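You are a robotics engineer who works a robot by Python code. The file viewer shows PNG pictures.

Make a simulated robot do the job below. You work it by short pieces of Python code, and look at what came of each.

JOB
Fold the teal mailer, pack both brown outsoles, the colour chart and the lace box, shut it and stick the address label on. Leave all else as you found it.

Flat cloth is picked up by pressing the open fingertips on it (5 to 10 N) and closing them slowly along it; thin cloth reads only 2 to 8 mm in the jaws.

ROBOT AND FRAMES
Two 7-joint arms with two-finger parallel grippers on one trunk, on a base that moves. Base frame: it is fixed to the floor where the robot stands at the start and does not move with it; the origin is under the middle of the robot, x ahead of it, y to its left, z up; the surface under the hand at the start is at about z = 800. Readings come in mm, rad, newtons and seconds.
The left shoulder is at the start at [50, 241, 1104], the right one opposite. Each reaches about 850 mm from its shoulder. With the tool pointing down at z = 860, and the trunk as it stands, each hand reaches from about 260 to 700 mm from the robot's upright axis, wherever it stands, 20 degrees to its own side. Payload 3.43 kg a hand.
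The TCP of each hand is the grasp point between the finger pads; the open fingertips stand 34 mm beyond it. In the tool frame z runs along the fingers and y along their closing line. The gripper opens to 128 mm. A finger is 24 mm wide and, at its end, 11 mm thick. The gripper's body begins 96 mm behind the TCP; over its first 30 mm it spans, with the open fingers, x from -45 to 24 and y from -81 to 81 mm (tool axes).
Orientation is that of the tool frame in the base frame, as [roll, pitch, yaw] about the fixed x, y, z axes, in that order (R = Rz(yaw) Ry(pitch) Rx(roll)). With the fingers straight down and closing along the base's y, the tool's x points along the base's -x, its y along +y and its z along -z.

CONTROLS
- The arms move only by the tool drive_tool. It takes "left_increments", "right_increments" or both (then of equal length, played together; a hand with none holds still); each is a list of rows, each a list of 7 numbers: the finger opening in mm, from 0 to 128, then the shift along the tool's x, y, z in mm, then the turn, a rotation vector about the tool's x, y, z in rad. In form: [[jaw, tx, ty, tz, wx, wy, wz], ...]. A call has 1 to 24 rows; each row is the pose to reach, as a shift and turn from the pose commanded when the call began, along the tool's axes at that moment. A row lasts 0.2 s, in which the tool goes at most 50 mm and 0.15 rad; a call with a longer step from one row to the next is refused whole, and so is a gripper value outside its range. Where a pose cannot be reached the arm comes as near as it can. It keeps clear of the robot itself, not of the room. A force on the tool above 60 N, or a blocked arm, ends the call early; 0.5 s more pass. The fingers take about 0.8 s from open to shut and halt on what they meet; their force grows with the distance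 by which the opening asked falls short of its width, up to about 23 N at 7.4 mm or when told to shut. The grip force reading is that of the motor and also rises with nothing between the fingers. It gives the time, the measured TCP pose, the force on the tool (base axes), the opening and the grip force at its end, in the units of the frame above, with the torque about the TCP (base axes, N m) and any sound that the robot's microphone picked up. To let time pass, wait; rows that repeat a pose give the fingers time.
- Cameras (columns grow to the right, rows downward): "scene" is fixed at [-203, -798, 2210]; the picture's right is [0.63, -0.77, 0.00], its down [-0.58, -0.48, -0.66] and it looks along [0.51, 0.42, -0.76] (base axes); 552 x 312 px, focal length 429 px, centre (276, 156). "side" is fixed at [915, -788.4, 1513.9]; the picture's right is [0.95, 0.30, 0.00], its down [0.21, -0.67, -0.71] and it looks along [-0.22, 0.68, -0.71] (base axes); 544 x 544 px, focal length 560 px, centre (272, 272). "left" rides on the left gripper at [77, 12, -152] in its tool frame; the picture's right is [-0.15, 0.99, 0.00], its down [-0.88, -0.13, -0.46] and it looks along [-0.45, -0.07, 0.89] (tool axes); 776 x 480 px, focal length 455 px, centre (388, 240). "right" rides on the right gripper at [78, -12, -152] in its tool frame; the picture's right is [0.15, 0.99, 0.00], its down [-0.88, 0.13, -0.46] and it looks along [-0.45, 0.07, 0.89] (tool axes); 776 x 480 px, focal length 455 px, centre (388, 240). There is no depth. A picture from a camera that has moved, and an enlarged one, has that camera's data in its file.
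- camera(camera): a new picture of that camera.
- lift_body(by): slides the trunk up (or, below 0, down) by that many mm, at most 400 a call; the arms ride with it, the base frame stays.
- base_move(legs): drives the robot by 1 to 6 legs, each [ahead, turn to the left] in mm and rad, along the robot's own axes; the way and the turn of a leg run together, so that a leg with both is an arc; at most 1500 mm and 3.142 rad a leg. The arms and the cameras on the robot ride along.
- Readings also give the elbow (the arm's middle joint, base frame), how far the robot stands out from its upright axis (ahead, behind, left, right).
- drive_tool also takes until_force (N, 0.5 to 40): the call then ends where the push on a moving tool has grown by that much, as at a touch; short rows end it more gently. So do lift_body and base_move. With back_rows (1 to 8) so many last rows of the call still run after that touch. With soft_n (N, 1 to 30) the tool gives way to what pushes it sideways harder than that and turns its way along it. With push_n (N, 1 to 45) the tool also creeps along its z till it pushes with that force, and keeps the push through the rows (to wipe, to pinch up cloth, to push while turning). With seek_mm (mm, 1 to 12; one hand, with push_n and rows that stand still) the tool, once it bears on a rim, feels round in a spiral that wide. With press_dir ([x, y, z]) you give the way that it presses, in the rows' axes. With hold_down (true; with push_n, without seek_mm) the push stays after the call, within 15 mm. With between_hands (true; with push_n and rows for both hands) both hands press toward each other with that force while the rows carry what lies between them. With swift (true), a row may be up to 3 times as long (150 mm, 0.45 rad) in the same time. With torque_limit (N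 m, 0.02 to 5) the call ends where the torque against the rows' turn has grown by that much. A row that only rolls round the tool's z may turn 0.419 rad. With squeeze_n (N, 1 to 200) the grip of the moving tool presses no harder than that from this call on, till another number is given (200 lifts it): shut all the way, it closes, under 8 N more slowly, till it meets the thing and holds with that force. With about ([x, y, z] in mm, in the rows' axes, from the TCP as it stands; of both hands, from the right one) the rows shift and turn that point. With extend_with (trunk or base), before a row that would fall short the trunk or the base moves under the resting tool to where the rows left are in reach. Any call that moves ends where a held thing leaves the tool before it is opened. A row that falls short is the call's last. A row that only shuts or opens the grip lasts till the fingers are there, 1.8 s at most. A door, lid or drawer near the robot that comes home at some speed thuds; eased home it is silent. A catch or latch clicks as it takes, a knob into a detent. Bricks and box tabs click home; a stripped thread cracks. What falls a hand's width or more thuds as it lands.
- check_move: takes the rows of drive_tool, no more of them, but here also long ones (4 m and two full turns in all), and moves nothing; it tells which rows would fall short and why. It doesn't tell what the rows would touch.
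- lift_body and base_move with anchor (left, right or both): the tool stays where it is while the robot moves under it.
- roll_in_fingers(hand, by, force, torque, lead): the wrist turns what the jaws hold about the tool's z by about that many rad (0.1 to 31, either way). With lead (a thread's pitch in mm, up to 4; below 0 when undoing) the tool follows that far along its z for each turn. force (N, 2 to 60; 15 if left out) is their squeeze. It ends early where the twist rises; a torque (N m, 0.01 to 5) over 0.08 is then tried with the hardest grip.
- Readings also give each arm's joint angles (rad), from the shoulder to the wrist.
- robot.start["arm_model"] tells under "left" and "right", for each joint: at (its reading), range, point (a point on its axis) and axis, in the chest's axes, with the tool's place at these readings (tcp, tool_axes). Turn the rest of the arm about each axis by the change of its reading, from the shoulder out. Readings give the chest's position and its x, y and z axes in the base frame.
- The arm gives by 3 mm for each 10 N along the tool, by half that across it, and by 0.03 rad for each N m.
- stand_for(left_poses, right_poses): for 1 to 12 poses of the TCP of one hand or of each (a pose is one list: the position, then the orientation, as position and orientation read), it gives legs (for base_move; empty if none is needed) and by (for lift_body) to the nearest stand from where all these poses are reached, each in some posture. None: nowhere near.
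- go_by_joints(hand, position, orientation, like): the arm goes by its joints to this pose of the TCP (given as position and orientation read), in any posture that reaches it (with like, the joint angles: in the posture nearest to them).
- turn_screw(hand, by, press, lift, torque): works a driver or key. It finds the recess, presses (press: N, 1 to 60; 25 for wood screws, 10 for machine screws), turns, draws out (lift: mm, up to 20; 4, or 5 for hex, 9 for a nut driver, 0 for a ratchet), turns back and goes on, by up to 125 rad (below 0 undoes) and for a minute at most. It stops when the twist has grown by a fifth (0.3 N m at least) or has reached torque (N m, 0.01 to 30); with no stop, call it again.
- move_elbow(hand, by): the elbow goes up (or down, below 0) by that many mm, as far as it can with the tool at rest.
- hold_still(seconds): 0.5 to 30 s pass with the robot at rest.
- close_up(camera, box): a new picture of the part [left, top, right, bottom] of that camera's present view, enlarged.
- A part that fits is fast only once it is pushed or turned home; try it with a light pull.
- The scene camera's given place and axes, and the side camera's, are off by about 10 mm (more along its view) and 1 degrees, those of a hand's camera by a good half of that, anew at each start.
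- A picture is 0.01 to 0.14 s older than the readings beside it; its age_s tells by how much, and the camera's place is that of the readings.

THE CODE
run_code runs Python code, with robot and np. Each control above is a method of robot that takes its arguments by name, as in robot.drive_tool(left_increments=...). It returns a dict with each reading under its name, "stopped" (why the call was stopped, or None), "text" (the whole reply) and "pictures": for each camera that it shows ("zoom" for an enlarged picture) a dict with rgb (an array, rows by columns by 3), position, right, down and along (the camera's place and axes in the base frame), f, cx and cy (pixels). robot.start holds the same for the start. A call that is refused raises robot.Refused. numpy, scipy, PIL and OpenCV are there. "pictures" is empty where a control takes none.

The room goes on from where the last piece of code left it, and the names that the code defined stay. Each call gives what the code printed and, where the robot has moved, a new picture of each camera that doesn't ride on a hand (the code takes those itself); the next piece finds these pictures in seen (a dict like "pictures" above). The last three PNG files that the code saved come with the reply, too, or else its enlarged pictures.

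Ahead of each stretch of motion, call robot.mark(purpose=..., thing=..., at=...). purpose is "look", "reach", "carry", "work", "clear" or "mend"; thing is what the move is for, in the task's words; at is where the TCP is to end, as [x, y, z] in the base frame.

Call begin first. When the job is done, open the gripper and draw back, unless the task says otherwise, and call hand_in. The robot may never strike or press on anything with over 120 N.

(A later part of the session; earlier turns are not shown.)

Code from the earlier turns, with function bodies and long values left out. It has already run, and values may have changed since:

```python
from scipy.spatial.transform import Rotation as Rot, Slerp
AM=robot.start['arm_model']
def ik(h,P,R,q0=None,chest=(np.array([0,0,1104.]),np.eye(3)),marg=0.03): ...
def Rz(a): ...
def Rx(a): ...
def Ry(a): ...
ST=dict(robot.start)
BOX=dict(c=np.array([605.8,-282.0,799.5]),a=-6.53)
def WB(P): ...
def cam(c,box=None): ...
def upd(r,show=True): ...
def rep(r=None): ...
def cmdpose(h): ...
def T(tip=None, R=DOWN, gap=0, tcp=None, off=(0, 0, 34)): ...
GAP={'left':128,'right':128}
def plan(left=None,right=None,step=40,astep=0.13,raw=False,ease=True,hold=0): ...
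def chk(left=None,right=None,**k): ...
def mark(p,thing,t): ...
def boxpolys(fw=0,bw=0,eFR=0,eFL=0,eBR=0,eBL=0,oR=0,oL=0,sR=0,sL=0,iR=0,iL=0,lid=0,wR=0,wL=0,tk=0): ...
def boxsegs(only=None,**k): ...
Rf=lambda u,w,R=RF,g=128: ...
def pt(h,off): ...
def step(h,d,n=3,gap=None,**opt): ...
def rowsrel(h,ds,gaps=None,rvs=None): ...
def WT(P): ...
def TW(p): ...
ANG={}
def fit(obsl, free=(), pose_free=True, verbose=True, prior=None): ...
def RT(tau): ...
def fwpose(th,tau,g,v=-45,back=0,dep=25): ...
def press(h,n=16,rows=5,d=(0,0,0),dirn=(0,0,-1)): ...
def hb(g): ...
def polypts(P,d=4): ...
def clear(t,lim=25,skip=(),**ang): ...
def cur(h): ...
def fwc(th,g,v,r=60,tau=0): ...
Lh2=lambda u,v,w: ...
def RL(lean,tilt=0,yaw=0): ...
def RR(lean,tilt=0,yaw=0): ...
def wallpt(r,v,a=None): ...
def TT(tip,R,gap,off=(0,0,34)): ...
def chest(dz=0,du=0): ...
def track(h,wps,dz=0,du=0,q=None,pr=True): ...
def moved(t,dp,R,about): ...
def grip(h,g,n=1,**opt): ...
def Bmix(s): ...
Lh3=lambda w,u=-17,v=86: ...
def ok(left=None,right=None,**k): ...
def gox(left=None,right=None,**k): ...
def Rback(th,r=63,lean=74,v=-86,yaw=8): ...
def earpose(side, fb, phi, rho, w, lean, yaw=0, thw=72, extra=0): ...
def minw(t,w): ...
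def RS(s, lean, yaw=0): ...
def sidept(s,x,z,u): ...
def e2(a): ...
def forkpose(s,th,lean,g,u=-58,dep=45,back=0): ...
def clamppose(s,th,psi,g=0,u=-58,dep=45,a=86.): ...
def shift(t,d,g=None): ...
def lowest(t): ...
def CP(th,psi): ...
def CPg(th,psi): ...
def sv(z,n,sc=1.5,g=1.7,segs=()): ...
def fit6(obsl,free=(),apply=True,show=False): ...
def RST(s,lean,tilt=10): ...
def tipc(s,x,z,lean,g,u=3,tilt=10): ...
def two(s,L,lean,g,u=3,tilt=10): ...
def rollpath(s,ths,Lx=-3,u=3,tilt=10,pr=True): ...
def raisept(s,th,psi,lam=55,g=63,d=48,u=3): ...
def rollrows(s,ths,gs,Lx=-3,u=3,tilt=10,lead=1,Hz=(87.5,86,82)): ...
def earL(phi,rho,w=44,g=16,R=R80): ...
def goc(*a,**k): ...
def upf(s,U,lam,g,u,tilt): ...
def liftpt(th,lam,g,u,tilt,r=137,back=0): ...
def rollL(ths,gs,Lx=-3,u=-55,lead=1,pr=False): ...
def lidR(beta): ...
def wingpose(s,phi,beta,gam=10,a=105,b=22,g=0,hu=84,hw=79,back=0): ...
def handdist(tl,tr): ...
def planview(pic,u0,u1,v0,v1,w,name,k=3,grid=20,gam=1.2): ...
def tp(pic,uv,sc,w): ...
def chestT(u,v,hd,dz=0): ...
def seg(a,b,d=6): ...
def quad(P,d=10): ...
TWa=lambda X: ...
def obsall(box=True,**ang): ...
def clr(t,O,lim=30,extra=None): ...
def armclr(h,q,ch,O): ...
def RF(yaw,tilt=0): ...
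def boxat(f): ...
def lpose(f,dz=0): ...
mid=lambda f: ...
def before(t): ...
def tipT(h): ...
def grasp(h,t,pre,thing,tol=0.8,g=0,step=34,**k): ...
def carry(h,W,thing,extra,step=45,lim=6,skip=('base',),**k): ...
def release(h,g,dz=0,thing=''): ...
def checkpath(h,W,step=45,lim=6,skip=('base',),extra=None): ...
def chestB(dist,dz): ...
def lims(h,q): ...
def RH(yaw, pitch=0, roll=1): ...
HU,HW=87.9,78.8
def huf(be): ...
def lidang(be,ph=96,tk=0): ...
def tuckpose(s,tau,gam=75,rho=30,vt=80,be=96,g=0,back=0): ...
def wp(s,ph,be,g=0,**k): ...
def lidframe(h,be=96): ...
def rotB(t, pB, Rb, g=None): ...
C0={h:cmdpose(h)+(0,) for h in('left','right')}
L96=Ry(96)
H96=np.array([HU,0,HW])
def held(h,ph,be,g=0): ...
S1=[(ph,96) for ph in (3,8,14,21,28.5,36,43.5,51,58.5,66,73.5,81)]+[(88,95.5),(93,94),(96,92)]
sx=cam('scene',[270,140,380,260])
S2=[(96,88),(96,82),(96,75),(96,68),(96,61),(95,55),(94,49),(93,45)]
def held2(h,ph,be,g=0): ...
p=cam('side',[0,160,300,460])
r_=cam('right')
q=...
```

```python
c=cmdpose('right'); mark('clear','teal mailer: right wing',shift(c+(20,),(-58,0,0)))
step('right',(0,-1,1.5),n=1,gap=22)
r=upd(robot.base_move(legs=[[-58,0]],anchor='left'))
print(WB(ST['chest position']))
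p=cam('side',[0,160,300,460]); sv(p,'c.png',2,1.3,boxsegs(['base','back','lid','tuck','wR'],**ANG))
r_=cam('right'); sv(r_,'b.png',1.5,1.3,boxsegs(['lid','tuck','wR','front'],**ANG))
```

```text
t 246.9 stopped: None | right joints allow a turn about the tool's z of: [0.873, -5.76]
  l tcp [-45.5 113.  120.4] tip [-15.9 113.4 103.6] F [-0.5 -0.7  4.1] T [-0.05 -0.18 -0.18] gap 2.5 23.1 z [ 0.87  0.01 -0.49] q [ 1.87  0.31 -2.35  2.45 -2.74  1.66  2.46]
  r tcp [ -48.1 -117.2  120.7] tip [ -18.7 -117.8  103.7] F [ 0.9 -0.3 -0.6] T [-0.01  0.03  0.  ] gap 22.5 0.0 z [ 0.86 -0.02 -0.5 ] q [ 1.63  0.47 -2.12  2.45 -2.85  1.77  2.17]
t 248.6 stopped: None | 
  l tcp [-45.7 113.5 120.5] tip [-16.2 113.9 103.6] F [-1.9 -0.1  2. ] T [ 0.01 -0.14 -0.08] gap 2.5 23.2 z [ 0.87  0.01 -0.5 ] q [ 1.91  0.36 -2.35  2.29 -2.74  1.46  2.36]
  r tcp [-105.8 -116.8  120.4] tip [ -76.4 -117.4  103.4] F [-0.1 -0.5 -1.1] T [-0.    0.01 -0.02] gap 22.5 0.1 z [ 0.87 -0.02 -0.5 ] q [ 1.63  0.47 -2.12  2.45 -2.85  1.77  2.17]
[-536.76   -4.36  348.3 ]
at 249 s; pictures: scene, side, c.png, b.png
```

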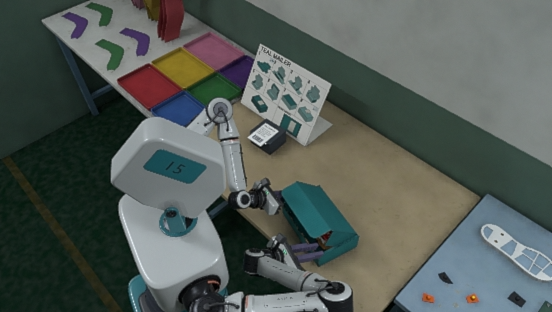

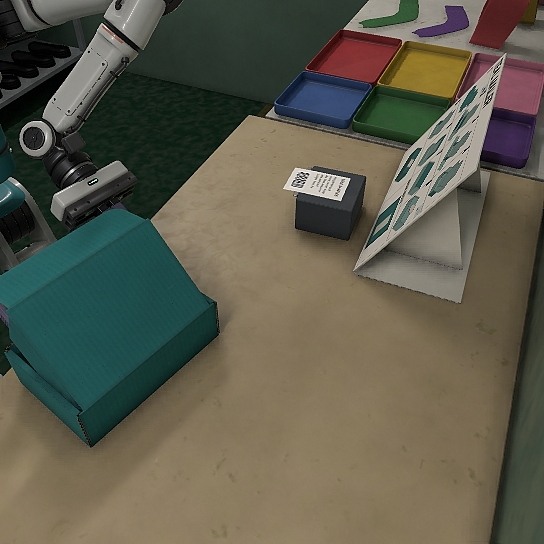

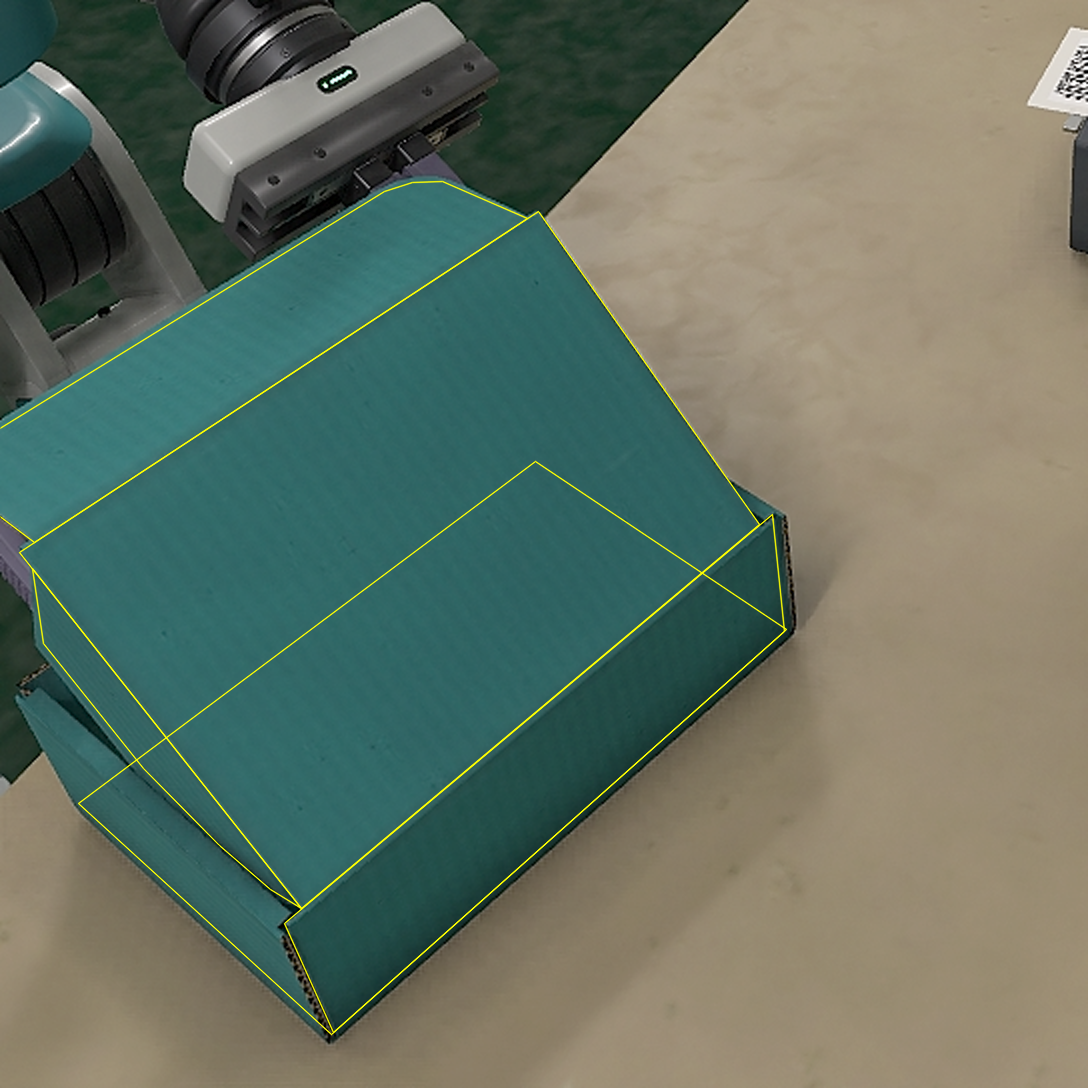

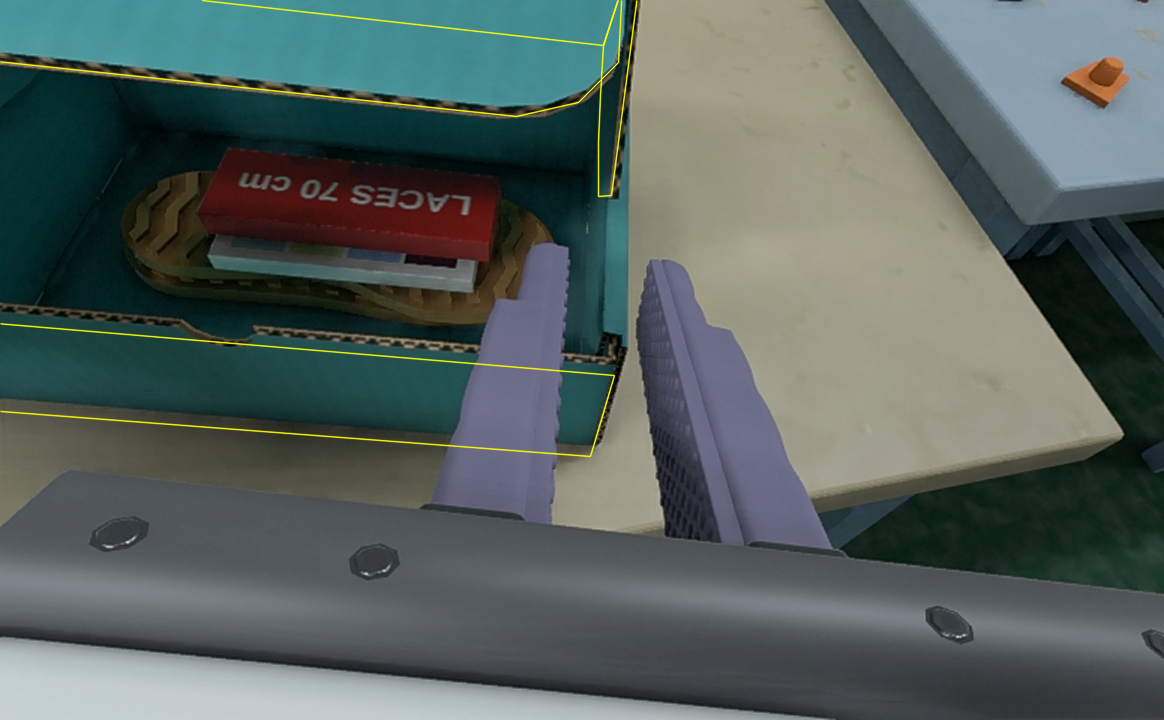

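```python
_bp=boxpolys
def boxpolys(**k):
    o=_bp(**k); o['outer']=np.array([[-84,-129.5,0.5],[84,-129.5,0.5],[84,129.5,0.5],[-84,129.5,0.5]],float); return o
fit6([(p,2,[((328,1042),'outer',1),((796,632),'outer',2),((287,927),'back',1),((775,515),'back',2),((22,550),'lid',1),((540,214),'lid',2),((22,688),'front',1),((76,806),'outer',0)]),
 (r_,1.5,[((613,360),'front',1),((600,447),'outer',0),((510,108),'tuck',3),((616,197),'wR',4),((219,321),'front',(1,2,0.5))])],free=['fw','bw','lid','tk','wR'],show=True)
boxpolys=_bp
pol=boxpolys(**ANG); print(pol['front'][1].round(1),pol['lid'][:2].round(1),pol['tuck'][3].round(1)); rep()
```

```text
box [ 538.3 -355.8] yaw -21.73 table [-58.6 -81.    0. ] dz,roll,pitch [ 1.5 -0.3 -0.3] {'fw': 88.4, 'bw': 90.1, 'lid': 46.4, 'tk': 48.1, 'wR': 87.9} res 2.2 0.74
side outer 1 [0.5 1.7]
side outer 2 [ 1.6 -0.7]
side back 1 [-0.1 -1.4]
side back 2 [0.9 0.2]
side lid 1 [-0.4  0.4]
side lid 2 [ 0.  -0.1]
side front 1 [-0.4 -0.4]
side outer 0 [-1.3  1.2]
right front 1 [ 0.1 -1.2]
right outer 0 [0.3 2.2]
right tuck 3 [-0.  0.]
right wR 4 [ 0.  -0.1]
right front (1, 2, 0.5) [-0.9  0.4]
[ -84.7 -124.8   76.7] [[  82.3 -117.3   79. ]
 [ -31.6 -117.3  187. ]] [-101.4  -93.   181.3]
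t 248.6 stopped: None | 
  l tcp [-49.7 113.4 120.5] tip [-20.2 114.  103.6] F [-1.9 -0.1  2. ] T [ 0.01 -0.14 -0.08] gap 2.5 23.2 z [ 0.87  0.02 -0.5 ] q [ 1.91  0.36 -2.35  2.29 -2.74  1.46  2.36]
  r tcp [-109.  -117.   120.4] tip [ -79.5 -117.6  103.4] F [-0.1 -0.5 -1.1] T [-0.    0.01 -0.02] gap 22.5 0.1 z [ 0.87 -0.02 -0.5 ] q [ 1.63  0.47 -2.12  2.45 -2.85  1.77  2.17]
at 249 s; pictures: none, as the robot has not moved
```

```python
HU2=82.3
def pushpose(be,tau,rho=47,tilt=8,v=12,off=0,g=0):
    P=np.array([HU2,v,79.])+Ry(be)@(np.array([-157,0,0])+Ry(-tau)@np.array([-rho,0,1.5+off]))
    return T(P,RF(0,tilt),g,off=(11.5,0,33.5))
WR3=[T((-80,-134,110),RF(0,50),6),T((-84,-142,160),RF(0,30),0),T((-88,-130,208),RF(0,14),0),T((-90,-30,208),RF(0,6),0),pushpose(43.5,48,tilt=5,off=9),pushpose(43.5,48,tilt=5,off=-3)]
pl=plan(right=WR3,step=36,astep=0.12)['right']
for t in pl: print(WB(t[0]+34*t[1][:,2]).round(),clear(t,10)[:2],handdist(cur('left'),t)[0])
chk(right=pl,raw=True)
c=cmdpose('left'); RB=RL(45,10)
Ra=Rot.from_matrix(Rz(BOX['a']).T@c[1]); Rb_=Rot.from_matrix(RB); mid=lambda f:(Ra*Rot.from_rotvec((Ra.inv()*Rb_).as_rotvec()*f)).as_matrix()
WL3=[shift(c+(22,),(-26,0,8)),shift(c+(22,),(-52,2,16)),T((-72,142,128),mid(.12),8),T((-10,168,135),mid(.5),0),T((85,135,112),mid(.9),0),T((106,50,84),RB,0),T((102,14,58),RB,0)]
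pl2=plan(left=WL3,step=36,astep=0.14)['left']
for t in pl2: print(WB(t[0]+34*t[1][:,2]).round(),clear(t,10)[:2],handdist(t,pl[-1])[0])
chk(left=pl2,raw=True)
print(handdist(pl2[-1],pushpose(20,106,tilt=10)),handdist(pl2[-1],pushpose(35,100,tilt=10)))
```

```text
[ -80. -125.  106.] [] (107.8, 'body', 'body')
[ -80. -134.  113.] [] (119.4, 'body', 'body')
[ -81. -137.  129.] [] (124.9, 'body', 'body')
[ -83. -140.  147.] [] (130.7, 'body', 'body')
[ -84. -141.  165.] [] (138.9, 'body', 'body')
[ -86. -136.  185.] [] (148.4, 'body', 'body')
[ -88. -130.  206.] [] (156.6, 'cam', 'body')
[-89. -97. 208.] [] (126.2, 'cam', 'body')
[-89. -61. 208.] [] (94.9, 'cam', 'body')
[-90. -26. 206.] [] (67.2, 'cam', 'body')
[-91.   8. 194.] [] (35.0, 'body', 'f2')
[-90.  12. 180.] [(-1.9, 'tuck', 'f1'), (-1.9, 'tuck', 'f2')] (28.0, 'cam', 'body')
12 rows: every row is in reach
[-41. 114. 110.] [(5.7, 'wL', 'f2')] (33.0, 'cam', 'body')
[-72. 118. 120.] [] (53.0, 'cam', 'body')
[-72. 136. 126.] [] (66.9, 'cam', 'body')
[-62. 146. 129.] [] (74.1, 'cam', 'body')
[-48. 151. 131.] [] (79.9, 'cam', 'body')
[-34. 157. 132.] [] (89.9, 'cam', 'body')
[-21. 163. 134.] [] (103.1, 'cam', 'body')
[ -6. 167. 134.] [] (114.6, 'cam', 'body')
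[ 14. 159. 129.] [] (114.4, 'cam', 'body')
[ 34. 152. 124.] [] (116.2, 'cam', 'body')
[ 54. 145. 120.] [] (123.3, 'cam', 'body')
[ 74. 138. 115.] [] (135.0, 'cam', 'body')
[ 89. 121. 107.] [] (137.2, 'cam', 'body')
[97. 88. 97.] [(8.5, 'back', 'f1'), (8.5, 'lid', 'f1')] (129.1, 'cam', 'body')
[105.  56.  86.] [] (122.0, 'cam', 'cam')
[103.  27.  67.] [(3.1, 'back', 'r1'), (3.2, 'lid', 'r1')] (114.6, 'cam', 'cam')
[102.  14.  58.] [(-2.6, 'wL', 'body'), (-2.5, 'lid', 'body')] (114.1, 'cam', 'cam')
17 rows: left hand would fall short: row 3, 4, 5, 6, 7, 8, 9, 10, 11, 12, 13, 14, 15, 16 (row 3: joint 4 at its end (1 is at the shoulder); short by 12.0 mm and 0.07 rad; another posture of the arm reaches the last pose; with extend_with the robot looks for a place from which the rows are in reach)
[(66.2, 'cam', 'cam'), (110.3, 'body', 'body'), (112.8, 'wrist', 'cam'), (113.6, 'joint', 'cam')] [(83.2, 'cam', 'cam'), (110.5, 'body', 'r2'), (112.8, 'body', 'f2'), (114.1, 'cam', 'body')]
at 249 s; pictures: scene, side
```

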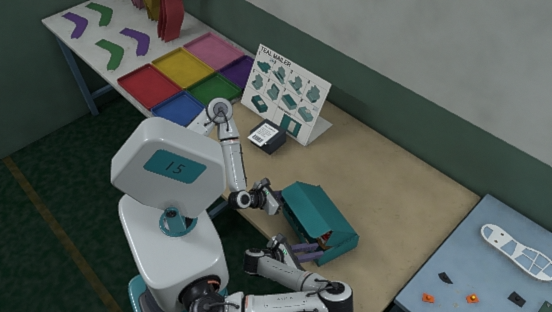

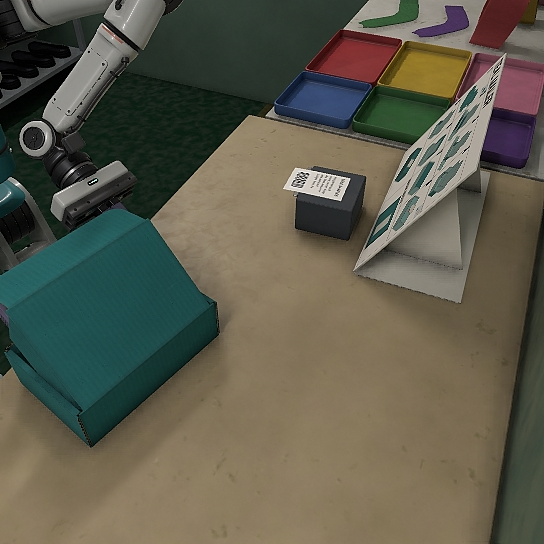

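```python
import inspect
rep()
def show(W):
    for t in W:
        P,R,g=t; Rb=Rz(BOX['a']).T
        print(WB(P+34*R[:,2]).round(1),'z',(Rb@R[:,2]).round(2),'y',(Rb@R[:,1]).round(2),'g',g)
print('WR3'); show(WR3)
print('WL3'); show(WL3)
print(ANG,BOX)
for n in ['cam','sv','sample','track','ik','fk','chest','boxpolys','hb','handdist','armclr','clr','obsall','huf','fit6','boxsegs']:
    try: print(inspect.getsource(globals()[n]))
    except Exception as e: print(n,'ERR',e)
```

```text
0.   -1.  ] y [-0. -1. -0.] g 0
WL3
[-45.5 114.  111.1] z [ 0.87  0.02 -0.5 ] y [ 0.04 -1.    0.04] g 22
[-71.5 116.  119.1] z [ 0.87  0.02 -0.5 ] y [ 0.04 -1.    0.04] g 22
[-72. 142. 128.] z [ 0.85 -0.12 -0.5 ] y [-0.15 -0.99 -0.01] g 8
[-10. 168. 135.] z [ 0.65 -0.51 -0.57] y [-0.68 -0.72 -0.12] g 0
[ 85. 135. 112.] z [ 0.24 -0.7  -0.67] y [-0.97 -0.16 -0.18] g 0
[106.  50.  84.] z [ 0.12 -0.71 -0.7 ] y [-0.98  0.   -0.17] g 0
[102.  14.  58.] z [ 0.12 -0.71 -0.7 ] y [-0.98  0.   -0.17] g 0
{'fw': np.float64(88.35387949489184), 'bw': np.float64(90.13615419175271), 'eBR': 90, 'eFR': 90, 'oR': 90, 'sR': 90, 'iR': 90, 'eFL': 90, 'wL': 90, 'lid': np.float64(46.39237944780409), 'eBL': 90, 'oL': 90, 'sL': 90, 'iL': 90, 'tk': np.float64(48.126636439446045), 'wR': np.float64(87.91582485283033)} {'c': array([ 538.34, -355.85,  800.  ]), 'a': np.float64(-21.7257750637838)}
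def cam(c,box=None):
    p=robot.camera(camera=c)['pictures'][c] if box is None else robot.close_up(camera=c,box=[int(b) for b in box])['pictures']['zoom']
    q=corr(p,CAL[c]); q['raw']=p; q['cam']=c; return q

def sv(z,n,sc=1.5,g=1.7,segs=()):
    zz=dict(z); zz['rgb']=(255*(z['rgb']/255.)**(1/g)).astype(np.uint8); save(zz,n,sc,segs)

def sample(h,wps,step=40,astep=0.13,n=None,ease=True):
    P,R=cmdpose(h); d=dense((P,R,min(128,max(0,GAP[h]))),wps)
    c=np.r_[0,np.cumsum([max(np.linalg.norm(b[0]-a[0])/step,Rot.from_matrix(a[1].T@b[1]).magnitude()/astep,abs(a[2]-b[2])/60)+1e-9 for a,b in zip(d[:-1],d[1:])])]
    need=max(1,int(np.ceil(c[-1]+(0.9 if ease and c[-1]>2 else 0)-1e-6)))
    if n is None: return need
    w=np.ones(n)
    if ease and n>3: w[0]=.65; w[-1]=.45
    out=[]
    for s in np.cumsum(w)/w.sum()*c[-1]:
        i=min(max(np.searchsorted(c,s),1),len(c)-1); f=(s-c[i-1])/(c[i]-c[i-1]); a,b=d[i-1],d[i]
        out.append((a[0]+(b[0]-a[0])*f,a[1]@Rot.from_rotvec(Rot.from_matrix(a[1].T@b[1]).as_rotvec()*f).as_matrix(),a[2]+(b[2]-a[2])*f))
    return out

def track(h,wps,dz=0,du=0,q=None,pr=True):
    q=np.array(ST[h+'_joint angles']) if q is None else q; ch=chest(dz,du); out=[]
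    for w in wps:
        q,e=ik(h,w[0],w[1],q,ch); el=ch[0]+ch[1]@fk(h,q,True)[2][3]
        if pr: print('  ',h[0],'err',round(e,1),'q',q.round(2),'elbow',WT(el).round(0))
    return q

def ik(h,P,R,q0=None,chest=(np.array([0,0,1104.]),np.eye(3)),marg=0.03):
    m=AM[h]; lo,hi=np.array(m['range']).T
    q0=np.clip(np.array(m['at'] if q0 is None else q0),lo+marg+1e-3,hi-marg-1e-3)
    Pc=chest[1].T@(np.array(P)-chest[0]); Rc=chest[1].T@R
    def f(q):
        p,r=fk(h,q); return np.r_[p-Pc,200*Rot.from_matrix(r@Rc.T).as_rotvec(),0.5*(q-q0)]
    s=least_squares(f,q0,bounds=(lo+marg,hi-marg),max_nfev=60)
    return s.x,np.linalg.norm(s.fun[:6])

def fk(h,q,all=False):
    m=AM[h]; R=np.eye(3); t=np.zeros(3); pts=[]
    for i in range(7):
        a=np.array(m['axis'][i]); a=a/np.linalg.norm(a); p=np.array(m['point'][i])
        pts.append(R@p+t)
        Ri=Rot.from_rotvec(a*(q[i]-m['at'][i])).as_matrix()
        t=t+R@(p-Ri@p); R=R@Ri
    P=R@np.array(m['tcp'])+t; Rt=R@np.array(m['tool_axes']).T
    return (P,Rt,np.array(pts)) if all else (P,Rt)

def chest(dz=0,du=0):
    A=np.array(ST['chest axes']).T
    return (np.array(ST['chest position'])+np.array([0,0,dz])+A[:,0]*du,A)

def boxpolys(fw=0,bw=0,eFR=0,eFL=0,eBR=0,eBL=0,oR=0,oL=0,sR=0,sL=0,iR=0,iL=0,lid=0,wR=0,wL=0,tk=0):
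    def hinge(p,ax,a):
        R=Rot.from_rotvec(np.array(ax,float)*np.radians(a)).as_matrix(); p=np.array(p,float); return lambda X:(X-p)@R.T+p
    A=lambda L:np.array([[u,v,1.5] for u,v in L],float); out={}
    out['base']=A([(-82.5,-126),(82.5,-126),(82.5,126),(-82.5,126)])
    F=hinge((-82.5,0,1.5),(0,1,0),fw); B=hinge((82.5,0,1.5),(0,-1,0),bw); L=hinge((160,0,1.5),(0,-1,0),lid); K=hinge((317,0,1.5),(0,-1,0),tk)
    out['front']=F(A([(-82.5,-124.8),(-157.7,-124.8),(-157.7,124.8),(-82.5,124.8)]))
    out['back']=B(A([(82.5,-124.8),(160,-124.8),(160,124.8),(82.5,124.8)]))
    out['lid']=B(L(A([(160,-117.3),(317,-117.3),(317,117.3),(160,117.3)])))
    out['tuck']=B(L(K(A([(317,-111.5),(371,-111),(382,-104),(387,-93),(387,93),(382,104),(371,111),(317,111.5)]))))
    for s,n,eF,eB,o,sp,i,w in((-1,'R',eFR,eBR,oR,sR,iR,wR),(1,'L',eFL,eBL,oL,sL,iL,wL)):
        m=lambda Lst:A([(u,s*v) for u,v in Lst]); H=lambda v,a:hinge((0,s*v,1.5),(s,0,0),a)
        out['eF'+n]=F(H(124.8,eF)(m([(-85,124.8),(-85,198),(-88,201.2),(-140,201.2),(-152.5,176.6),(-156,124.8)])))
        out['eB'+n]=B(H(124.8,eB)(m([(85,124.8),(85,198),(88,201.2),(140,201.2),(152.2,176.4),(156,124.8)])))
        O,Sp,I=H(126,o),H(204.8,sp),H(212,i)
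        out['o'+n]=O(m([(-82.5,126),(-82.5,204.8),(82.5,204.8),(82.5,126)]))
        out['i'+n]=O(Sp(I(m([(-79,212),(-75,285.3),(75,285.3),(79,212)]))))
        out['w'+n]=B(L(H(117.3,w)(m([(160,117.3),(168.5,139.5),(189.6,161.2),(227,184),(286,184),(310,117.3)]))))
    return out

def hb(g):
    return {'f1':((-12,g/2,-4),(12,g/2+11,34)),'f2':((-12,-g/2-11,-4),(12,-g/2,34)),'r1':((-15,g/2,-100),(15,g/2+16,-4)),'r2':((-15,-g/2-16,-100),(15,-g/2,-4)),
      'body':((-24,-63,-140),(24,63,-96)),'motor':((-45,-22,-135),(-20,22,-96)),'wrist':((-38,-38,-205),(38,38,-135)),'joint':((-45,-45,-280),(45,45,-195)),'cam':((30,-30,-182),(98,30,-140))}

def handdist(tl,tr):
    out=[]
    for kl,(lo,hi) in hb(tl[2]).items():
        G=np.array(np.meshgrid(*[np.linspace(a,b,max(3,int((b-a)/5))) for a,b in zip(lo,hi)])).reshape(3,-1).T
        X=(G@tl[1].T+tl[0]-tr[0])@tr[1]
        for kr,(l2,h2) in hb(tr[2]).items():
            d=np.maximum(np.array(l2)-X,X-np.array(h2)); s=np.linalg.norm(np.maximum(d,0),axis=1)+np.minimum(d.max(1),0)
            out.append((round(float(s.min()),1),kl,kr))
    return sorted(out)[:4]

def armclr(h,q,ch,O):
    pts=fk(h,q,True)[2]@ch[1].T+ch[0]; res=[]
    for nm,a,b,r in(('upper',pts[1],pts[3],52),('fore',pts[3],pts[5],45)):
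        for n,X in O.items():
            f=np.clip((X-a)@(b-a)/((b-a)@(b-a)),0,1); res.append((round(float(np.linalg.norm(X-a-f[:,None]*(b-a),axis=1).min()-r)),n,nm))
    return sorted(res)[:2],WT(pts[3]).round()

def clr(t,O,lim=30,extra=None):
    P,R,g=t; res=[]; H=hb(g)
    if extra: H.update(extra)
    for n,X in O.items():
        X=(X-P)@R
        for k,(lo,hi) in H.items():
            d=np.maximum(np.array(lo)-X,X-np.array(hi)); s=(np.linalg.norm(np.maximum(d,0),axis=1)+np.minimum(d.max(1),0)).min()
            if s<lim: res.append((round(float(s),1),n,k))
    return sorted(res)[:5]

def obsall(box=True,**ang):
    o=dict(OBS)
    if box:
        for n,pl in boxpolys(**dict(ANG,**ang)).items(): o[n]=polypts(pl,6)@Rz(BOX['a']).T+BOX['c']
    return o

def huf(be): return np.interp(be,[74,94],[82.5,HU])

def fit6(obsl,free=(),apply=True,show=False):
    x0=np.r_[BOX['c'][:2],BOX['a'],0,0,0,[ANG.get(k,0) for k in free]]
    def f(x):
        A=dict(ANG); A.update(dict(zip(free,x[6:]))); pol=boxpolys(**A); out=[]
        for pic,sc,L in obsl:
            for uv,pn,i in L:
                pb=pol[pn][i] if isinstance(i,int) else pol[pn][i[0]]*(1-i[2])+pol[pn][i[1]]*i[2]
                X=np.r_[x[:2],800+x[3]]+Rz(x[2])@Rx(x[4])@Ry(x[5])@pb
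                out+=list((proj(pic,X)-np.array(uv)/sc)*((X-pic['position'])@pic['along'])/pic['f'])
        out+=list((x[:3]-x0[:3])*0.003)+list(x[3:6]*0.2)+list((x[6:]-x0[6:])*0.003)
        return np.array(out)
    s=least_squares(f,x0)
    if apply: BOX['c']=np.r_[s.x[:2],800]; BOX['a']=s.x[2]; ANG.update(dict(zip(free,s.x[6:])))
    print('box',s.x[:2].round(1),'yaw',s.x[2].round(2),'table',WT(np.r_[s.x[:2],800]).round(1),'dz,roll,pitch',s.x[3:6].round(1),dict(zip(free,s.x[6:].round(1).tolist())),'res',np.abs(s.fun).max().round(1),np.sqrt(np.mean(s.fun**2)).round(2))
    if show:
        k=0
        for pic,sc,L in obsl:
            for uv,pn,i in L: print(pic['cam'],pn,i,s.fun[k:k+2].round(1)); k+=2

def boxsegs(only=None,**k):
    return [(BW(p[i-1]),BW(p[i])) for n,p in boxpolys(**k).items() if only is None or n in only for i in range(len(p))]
at 249 s; pictures: none, as the robot has not moved
```

```python
ps=robot.camera(camera='side')['pictures']['side']
pL=robot.camera(camera='left')['pictures']['left']
pR=robot.camera(camera='right')['pictures']['right']
from PIL import Image
Image.fromarray(ps['rgb']).resize((1088,1088),Image.LANCZOS).save('s.png')
Image.fromarray(pL['rgb']).save('l.png'); Image.fromarray(pR['rgb']).save('r.png')
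```

```text
at 249 s; pictures: s.png, l.png, r.png
```

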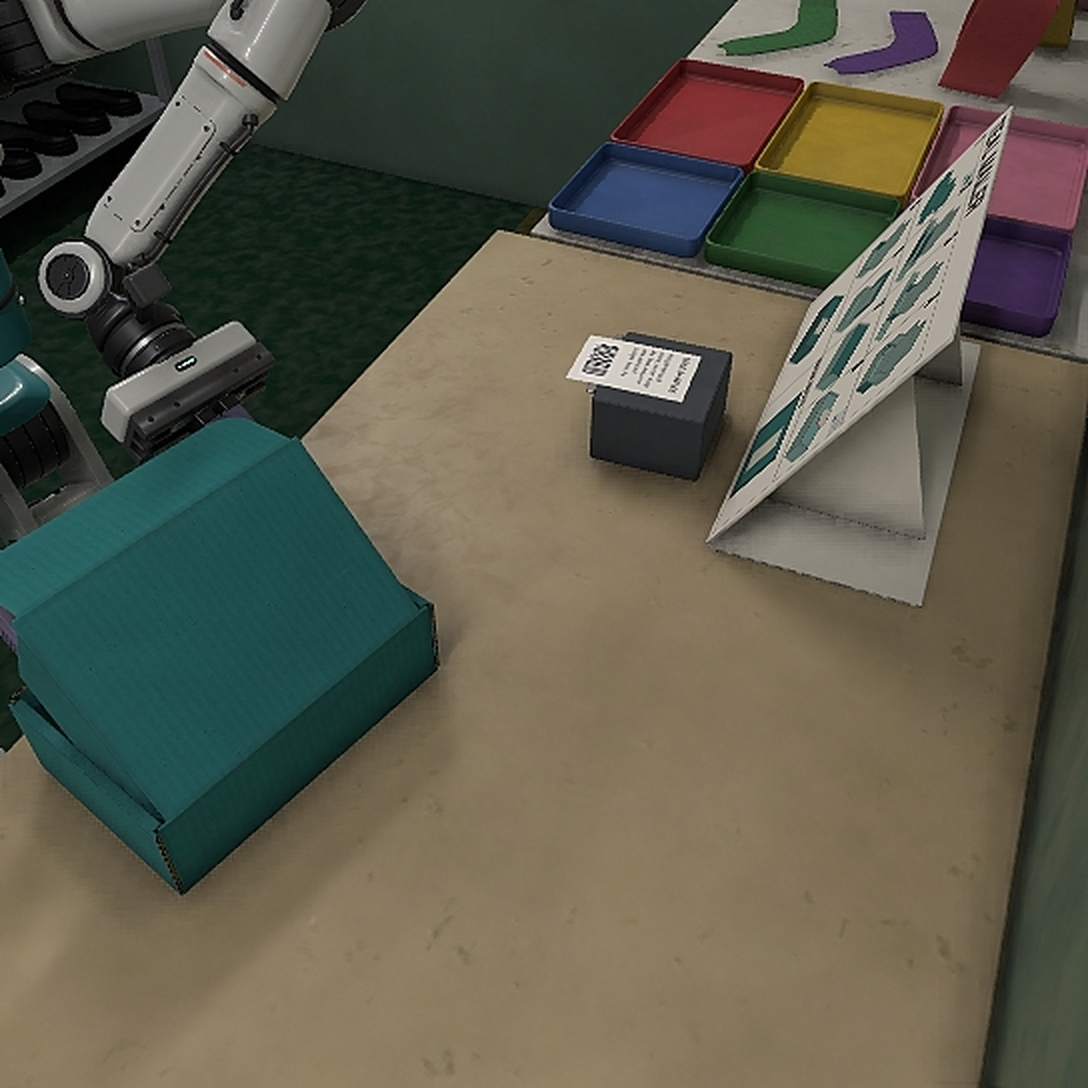

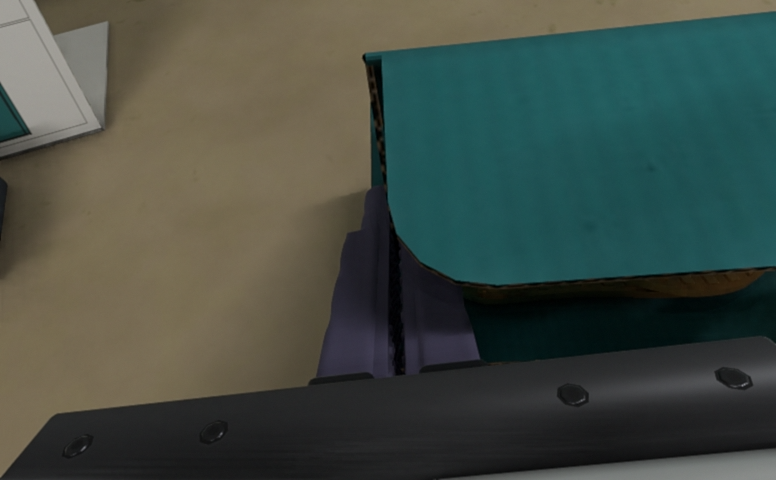

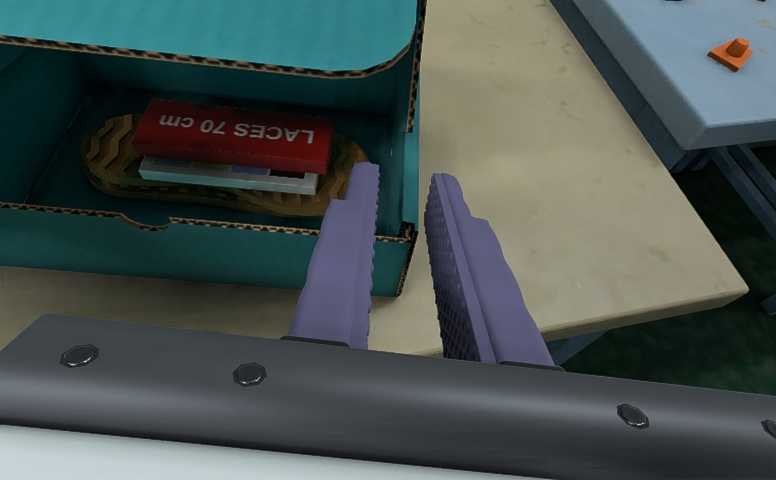

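```python
rep(); show(WR3); print(len(pl) if not isinstance(pl,dict) else {k:len(v) for k,v in pl.items()})
for lean,tilt,v in[(45,0,20),(50,0,20),(55,0,20),(50,-5,25),(60,0,25)]:
    t=T((102,v,55),RL(lean,tilt),0)
    print(lean,tilt,v,clear(t,20)); track('left',[t],q=np.array(AM['left']['at']))
```

```text
t 248.6 stopped: None | 
  l tcp [-49.7 113.4 120.5] tip [-20.2 114.  103.6] F [-1.9 -0.1  2. ] T [ 0.01 -0.14 -0.08] gap 2.5 23.2 z [ 0.87  0.02 -0.5 ] q [ 1.91  0.36 -2.35  2.29 -2.74  1.46  2.36]
  r tcp [-109.  -117.   120.4] tip [ -79.5 -117.6  103.4] F [-0.1 -0.5 -1.1] T [-0.    0.01 -0.02] gap 22.5 0.1 z [ 0.87 -0.02 -0.5 ] q [ 1.63  0.47 -2.12  2.45 -2.85  1.77  2.17]
[ -80. -134.  110.] z [ 0.77  0.   -0.64] y [-0. -1. -0.] g 6
[ -84. -142.  160.] z [ 0.5  -0.   -0.87] y [-0. -1. -0.] g 0
[ -88. -130.  208.] z [ 0.24  0.   -0.97] y [-0. -1. -0.] g 0
[-90. -30. 208.] z [ 0.1  -0.   -0.99] y [-0. -1. -0.] g 0
[-90.7  12.  192.4] z [ 0.09 -0.   -1.  ] y [-0. -1. -0.] g 0
[-89.7  12.  180.4] z [ 0.09 -0.   -1.  ] y [-0. -1. -0.] g 0
12
45 0 20 [(3.7, 'back', 'r1'), (3.7, 'lid', 'r1'), (8.6, 'back', 'f1'), (8.7, 'lid', 'f1'), (12.7, 'lid', 'body'), (12.7, 'wL', 'body'), (19.6, 'back', 'f2')]
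   l err 0.0 q [ 1.33  0.18 -1.27  0.48 -1.13  1.31 -1.44] elbow [-170.  233.  281.]
50 0 20 [(3.7, 'back', 'r1'), (3.7, 'lid', 'r1'), (8.6, 'back', 'f1'), (8.7, 'lid', 'f1'), (11.7, 'lid', 'body'), (11.7, 'wL', 'body'), (19.6, 'back', 'f2')]
   l err 0.0 q [ 1.3   0.18 -1.22  0.42 -1.07  1.33 -1.53] elbow [-172.  232.  272.]
55 0 20 [(3.7, 'back', 'r1'), (3.7, 'lid', 'r1'), (8.6, 'back', 'f1'), (8.7, 'lid', 'f1'), (11.4, 'lid', 'body'), (11.4, 'wL', 'body'), (19.0, 'wL', 'r1')]
   l err 0.0 q [ 1.28  0.15 -1.15  0.31 -1.03  1.37 -1.63] elbow [-175.  224.  267.]
50 -5 25 [(4.9, 'back', 'r1'), (5.7, 'lid', 'r1'), (8.1, 'back', 'f1'), (10.7, 'lid', 'f1'), (19.1, 'back', 'f2')]
   l err 5.5 q [ 1.36  0.06 -1.37  0.13 -0.9   1.43 -1.6 ] elbow [-177.  193.  288.]
60 0 25 [(3.6, 'back', 'r1'), (3.7, 'lid', 'r1'), (8.6, 'back', 'f1'), (8.7, 'lid', 'f1'), (10.3, 'wL', 'r1'), (12.2, 'iL', 'r1'), (14.0, 'oL', 'r1')]
   l err 1.8 q [ 1.29  0.1  -1.24  0.13 -0.85  1.42 -1.77] elbow [-178.  208.  268.]
at 249 s; pictures: none, as the robot has not moved
```

```python
tb=T((103,22,58),RST(1,28,15),0)
print(clear(tb,25))
WL4=[T((-45,114,111),RF(0,55),22),T((-70,116,118),RF(0,42),22),T((-72,146,120),RST(1,4,32),6),T((-10,156,118),RST(1,10,25),0),T((85,140,105),RST(1,18,18),0),T((112,80,85),RST(1,25,15),0),T((110,26,62),RST(1,28,15),0),tb]
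track('left',WL4)
pl2=plan(left=WL4,step=45,astep=0.14)['left']
for t in pl2: print(WB(t[0]+34*t[1][:,2]).round(0),round(t[2]),clear(t,12,skip=('base',))[:3])
chk(left=WL4,step=45,astep=0.14)
for be,tau,ti in[(43.5,48,5),(30,90,8),(20,108,10)]:
    print(handdist(tb,pushpose(be,tau,tilt=ti)), min(handdist(t,pushpose(43.5,48,tilt=5))[0] for t in pl2))
```

```text
[(-0.9, 'lid', 'r2'), (0.3, 'back', 'f2'), (0.3, 'lid', 'f2'), (1.8, 'back', 'f1'), (1.8, 'lid', 'f1'), (2.0, 'back', 'r2'), (3.4, 'lid', 'r1')]
   l err 0.0 q [ 1.99  0.4  -2.32  2.36 -2.62  1.39  2.28] elbow [-181.  307.  455.]
   l err 0.0 q [ 2.11  0.49 -2.22  2.36 -2.26  1.21  2.05] elbow [-198.  338.  483.]
   l err 0.0 q [ 2.18  0.7  -2.23  2.3  -2.    1.03  1.73] elbow [-220.  402.  480.]
   l err 0.0 q [ 2.08  0.76 -2.17  1.98 -1.69  0.9   1.29] elbow [-214.  414.  455.]
   l err 0.0 q [ 1.81  0.61 -1.95  1.4  -1.31  0.93  0.76] elbow [-179.  365.  404.]
   l err 0.0 q [ 1.67  0.45 -1.85  1.14 -1.18  0.93  0.63] elbow [-163.  315.  371.]
   l err 0.0 q [ 1.61  0.36 -1.85  1.1  -1.19  0.84  0.67] elbow [-160.  285.  354.]
   l err 0.0 q [ 1.61  0.37 -1.86  1.14 -1.2   0.82  0.71] elbow [-160.  287.  355.]
[-40. 114. 109.] 18 [(5.4, 'wL', 'f2'), (10.0, 'tuck', 'r1'), (11.9, 'wL', 'f1')]
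[-57. 115. 114.] 22 [(6.1, 'tuck', 'r1'), (8.7, 'wL', 'f2')]
[-70. 118. 118.] 21 [(3.1, 'tuck', 'r1')]
[-71. 139. 119.] 10 [(11.9, 'wL', 'f1')]
[-46. 150. 119.] 3 []
[ -7. 155. 118.] 0 []
[ 33. 149. 112.] 0 []
[ 73. 142. 107.] 0 []
[ 97. 113.  96.] 0 [(9.8, 'oL', 'f2'), (10.4, 'back', 'f2'), (10.4, 'lid', 'f2')]
[112.  75.  83.] 0 []
[110.  35.  66.] 0 [(9.0, 'lid', 'r2'), (9.5, 'back', 'r2'), (9.8, 'back', 'f2')]
[103.  22.  58.] 0 [(-0.9, 'lid', 'r2'), (0.3, 'back', 'f2'), (0.3, 'lid', 'f2')]
12 rows: every row is in reach
[(70.3, 'joint', 'body'), (81.1, 'joint', 'cam'), (84.5, 'joint', 'wrist'), (94.5, 'wrist', 'body')] (11.1, 'cam', 'body')
[(53.2, 'joint', 'cam'), (62.5, 'wrist', 'cam'), (81.2, 'joint', 'wrist'), (83.8, 'joint', 'body')] (11.1, 'cam', 'body')
[(41.6, 'joint', 'cam'), (50.3, 'wrist', 'cam'), (63.3, 'body', 'cam'), (78.2, 'joint', 'joint')] (11.1, 'cam', 'body')
at 249 s; pictures: scene, side
```

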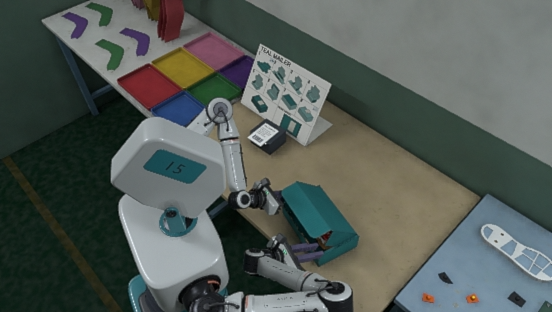

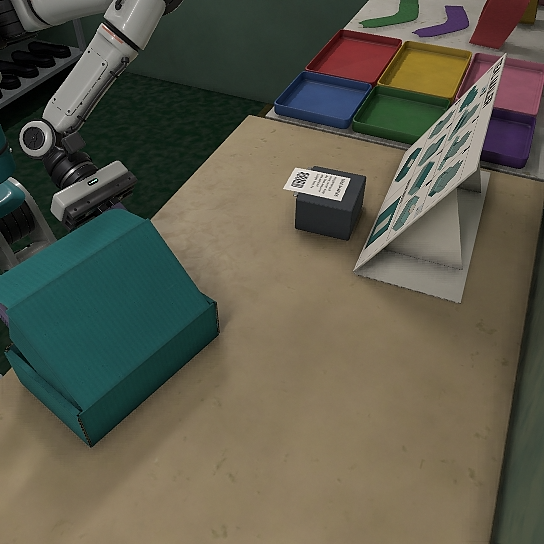

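```python
VP=-5
tp0=pushpose(43.5,48,tilt=5,v=VP,off=-8)
WR4=WR3[:3]+[T((-90,-45,208),RF(0,6),0),pushpose(43.5,48,tilt=5,v=VP,off=9),tp0]
plr=plan(right=WR4,step=40,astep=0.14)['right']
for t in plr: print(WB(t[0]+34*t[1][:,2]).round(0),round(t[2]),clear(t,12,skip=('base',))[:2],handdist(cur('left') if len(cur('left'))==3 else (*cmdpose('left'),2.5),t)[0])
mark('reach','mailer tuck flap',tp0)
goc(right=WR4,step=40,astep=0.14)
a=cam('right'); sv(a,'r.png',1.3,1.3,boxsegs(only=('tuck','lid','front'),**ANG))
b=cam('side',[0,170,260,460]); sv(b,'s.png',1.3,1.5)
```

```text
[ -80. -125.  106.] 14 [] (108.5, 'body', 'body')
[ -80. -135.  115.] 5 [] (120.1, 'body', 'body')
[ -82. -138.  133.] 3 [] (126.0, 'body', 'body')
[ -83. -141.  152.] 1 [] (133.2, 'body', 'body')
[ -85. -139.  173.] 0 [] (142.0, 'body', 'body')
[ -87. -133.  195.] 0 [] (154.4, 'joint', 'body')
[ -88. -113.  208.] 0 [] (141.1, 'cam', 'body')
[-89. -76. 208.] 0 [] (108.0, 'cam', 'body')
[-90. -39. 206.] 0 [] (77.5, 'cam', 'body')
[-91.  -5. 192.] 0 [(9.8, 'tuck', 'f1'), (9.8, 'tuck', 'f2')] (45.1, 'cam', 'body')
[-89.  -5. 175.] 0 [(-5.5, 'tuck', 'f2'), (-5.4, 'tuck', 'f1')] (35.5, 'cam', 'body')
t 251.6 stopped: None | right joints allow a turn about the tool's z of: [2.269, -4.363]
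  l tcp [-49.6 113.5 120.5] tip [-20.1 114.1 103.6] F [-0.9  0.4 -0.2] T [ 0.04 -0.05 -0.03] gap 2.5 22.8 z [ 0.87  0.02 -0.5 ] q [ 1.91  0.36 -2.35  2.29 -2.74  1.46  2.36]
  r tcp [-93.3  -5.9 210.1] tip [-90.4  -5.9 176.2] F [-0.3 -0.1  0.8] T [-0.03 -0.02 -0.02] gap 0.1 17.9 z [ 0.09 -0.   -1.  ] q [ 1.92  0.22 -1.69  1.59 -1.32  1.51  1.34]
at 252 s; pictures: scene, side, r.png, s.png
```

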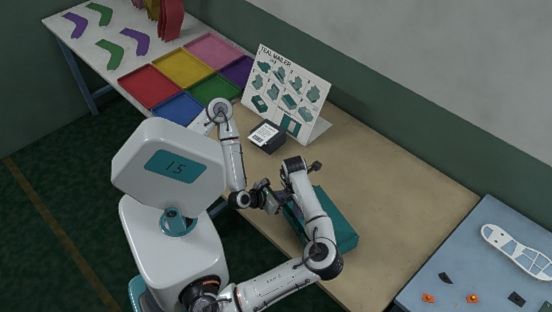

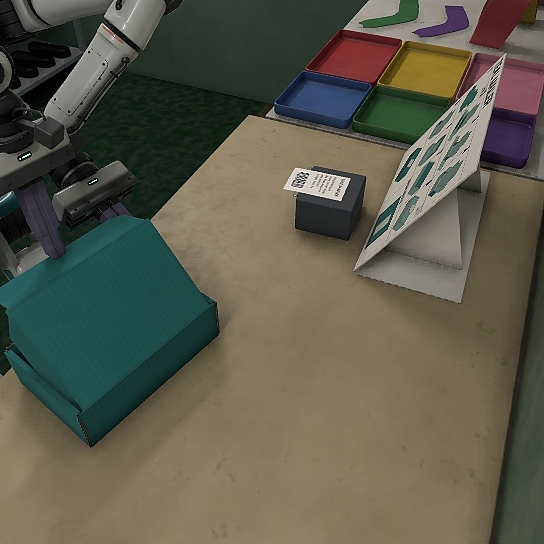

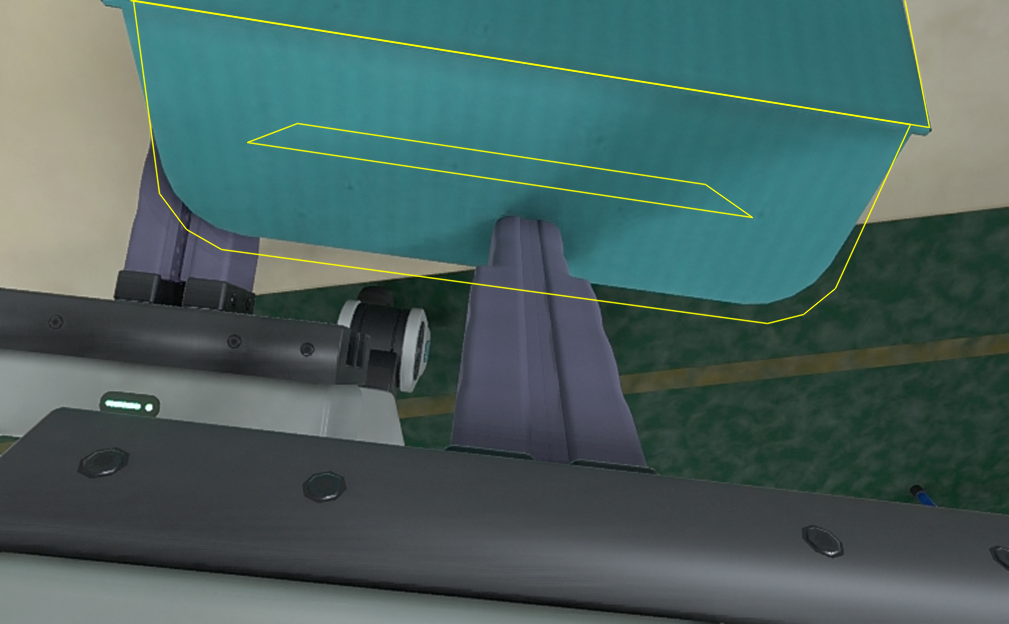

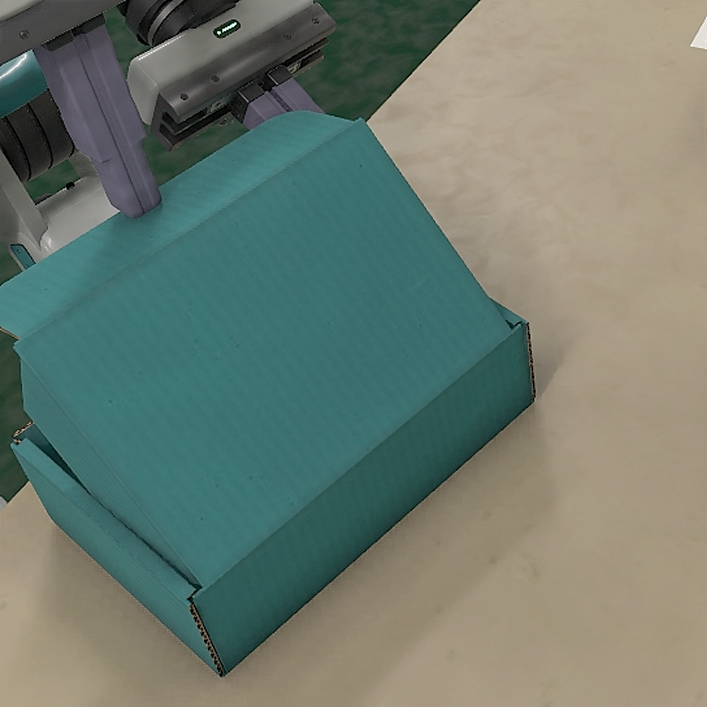

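```python
ANG['tk']=58
tb=T((103.5,2,58),RST(1,28,15),0)
WL4=[T((-45,114,110),RF(0,58),22),T((-70,117,115),RF(0,48),22),T((-72,146,118),RST(1,3,35),6),T((-10,156,118),RST(1,10,25),0),T((85,142,106),RST(1,18,18),0),T((113,80,85),RST(1,25,15),0),T((111,12,62),RST(1,28,15),0),tb]
GAPsave=GAP['left']; GAP['left']=22
pl2=plan(left=WL4,step=42,astep=0.14)['left']
tr=(*cmdpose('right'),0)
for t in pl2: print(WB(t[0]+34*t[1][:,2]).round(0),round(t[2]),clear(t,12,skip=('base',))[:2],handdist(t,tr)[0])
chk(left=WL4,step=42,astep=0.14)
GAP['left']=GAPsave
```

```text
[-45. 114. 110.] 22 [(6.5, 'tuck', 'r1'), (7.7, 'wL', 'f2')] (35.9, 'cam', 'body')
[-63. 116. 114.] 22 [(5.3, 'tuck', 'r1'), (10.4, 'wL', 'f2')] (31.1, 'cam', 'body')
[-71. 127. 116.] 16 [(4.8, 'tuck', 'r1'), (9.1, 'wL', 'f1')] (44.0, 'cam', 'body')
[-72. 143. 118.] 7 [] (51.3, 'body', 'body')
[-43. 151. 118.] 3 [] (52.6, 'body', 'body')
[ -7. 156. 118.] 0 [] (68.2, 'body', 'body')
[ 29. 150. 113.] 0 [] (76.8, 'body', 'body')
[ 66. 145. 108.] 0 [] (100.8, 'body', 'body')
[ 93. 125. 100.] 0 [] (112.8, 'joint', 'body')
[108.  90.  88.] 0 [] (112.3, 'joint', 'body')
[112.  53.  76.] 0 [] (100.2, 'joint', 'body')
[111.  16.  63.] 0 [(7.5, 'back', 'r2'), (7.5, 'lid', 'r2')] (83.4, 'joint', 'body')
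[103.   2.  58.] 0 [(-0.6, 'lid', 'r2'), (0.8, 'back', 'f2')] (70.6, 'joint', 'body')
13 rows: every row is in reach
at 252 s; pictures: scene, side
```

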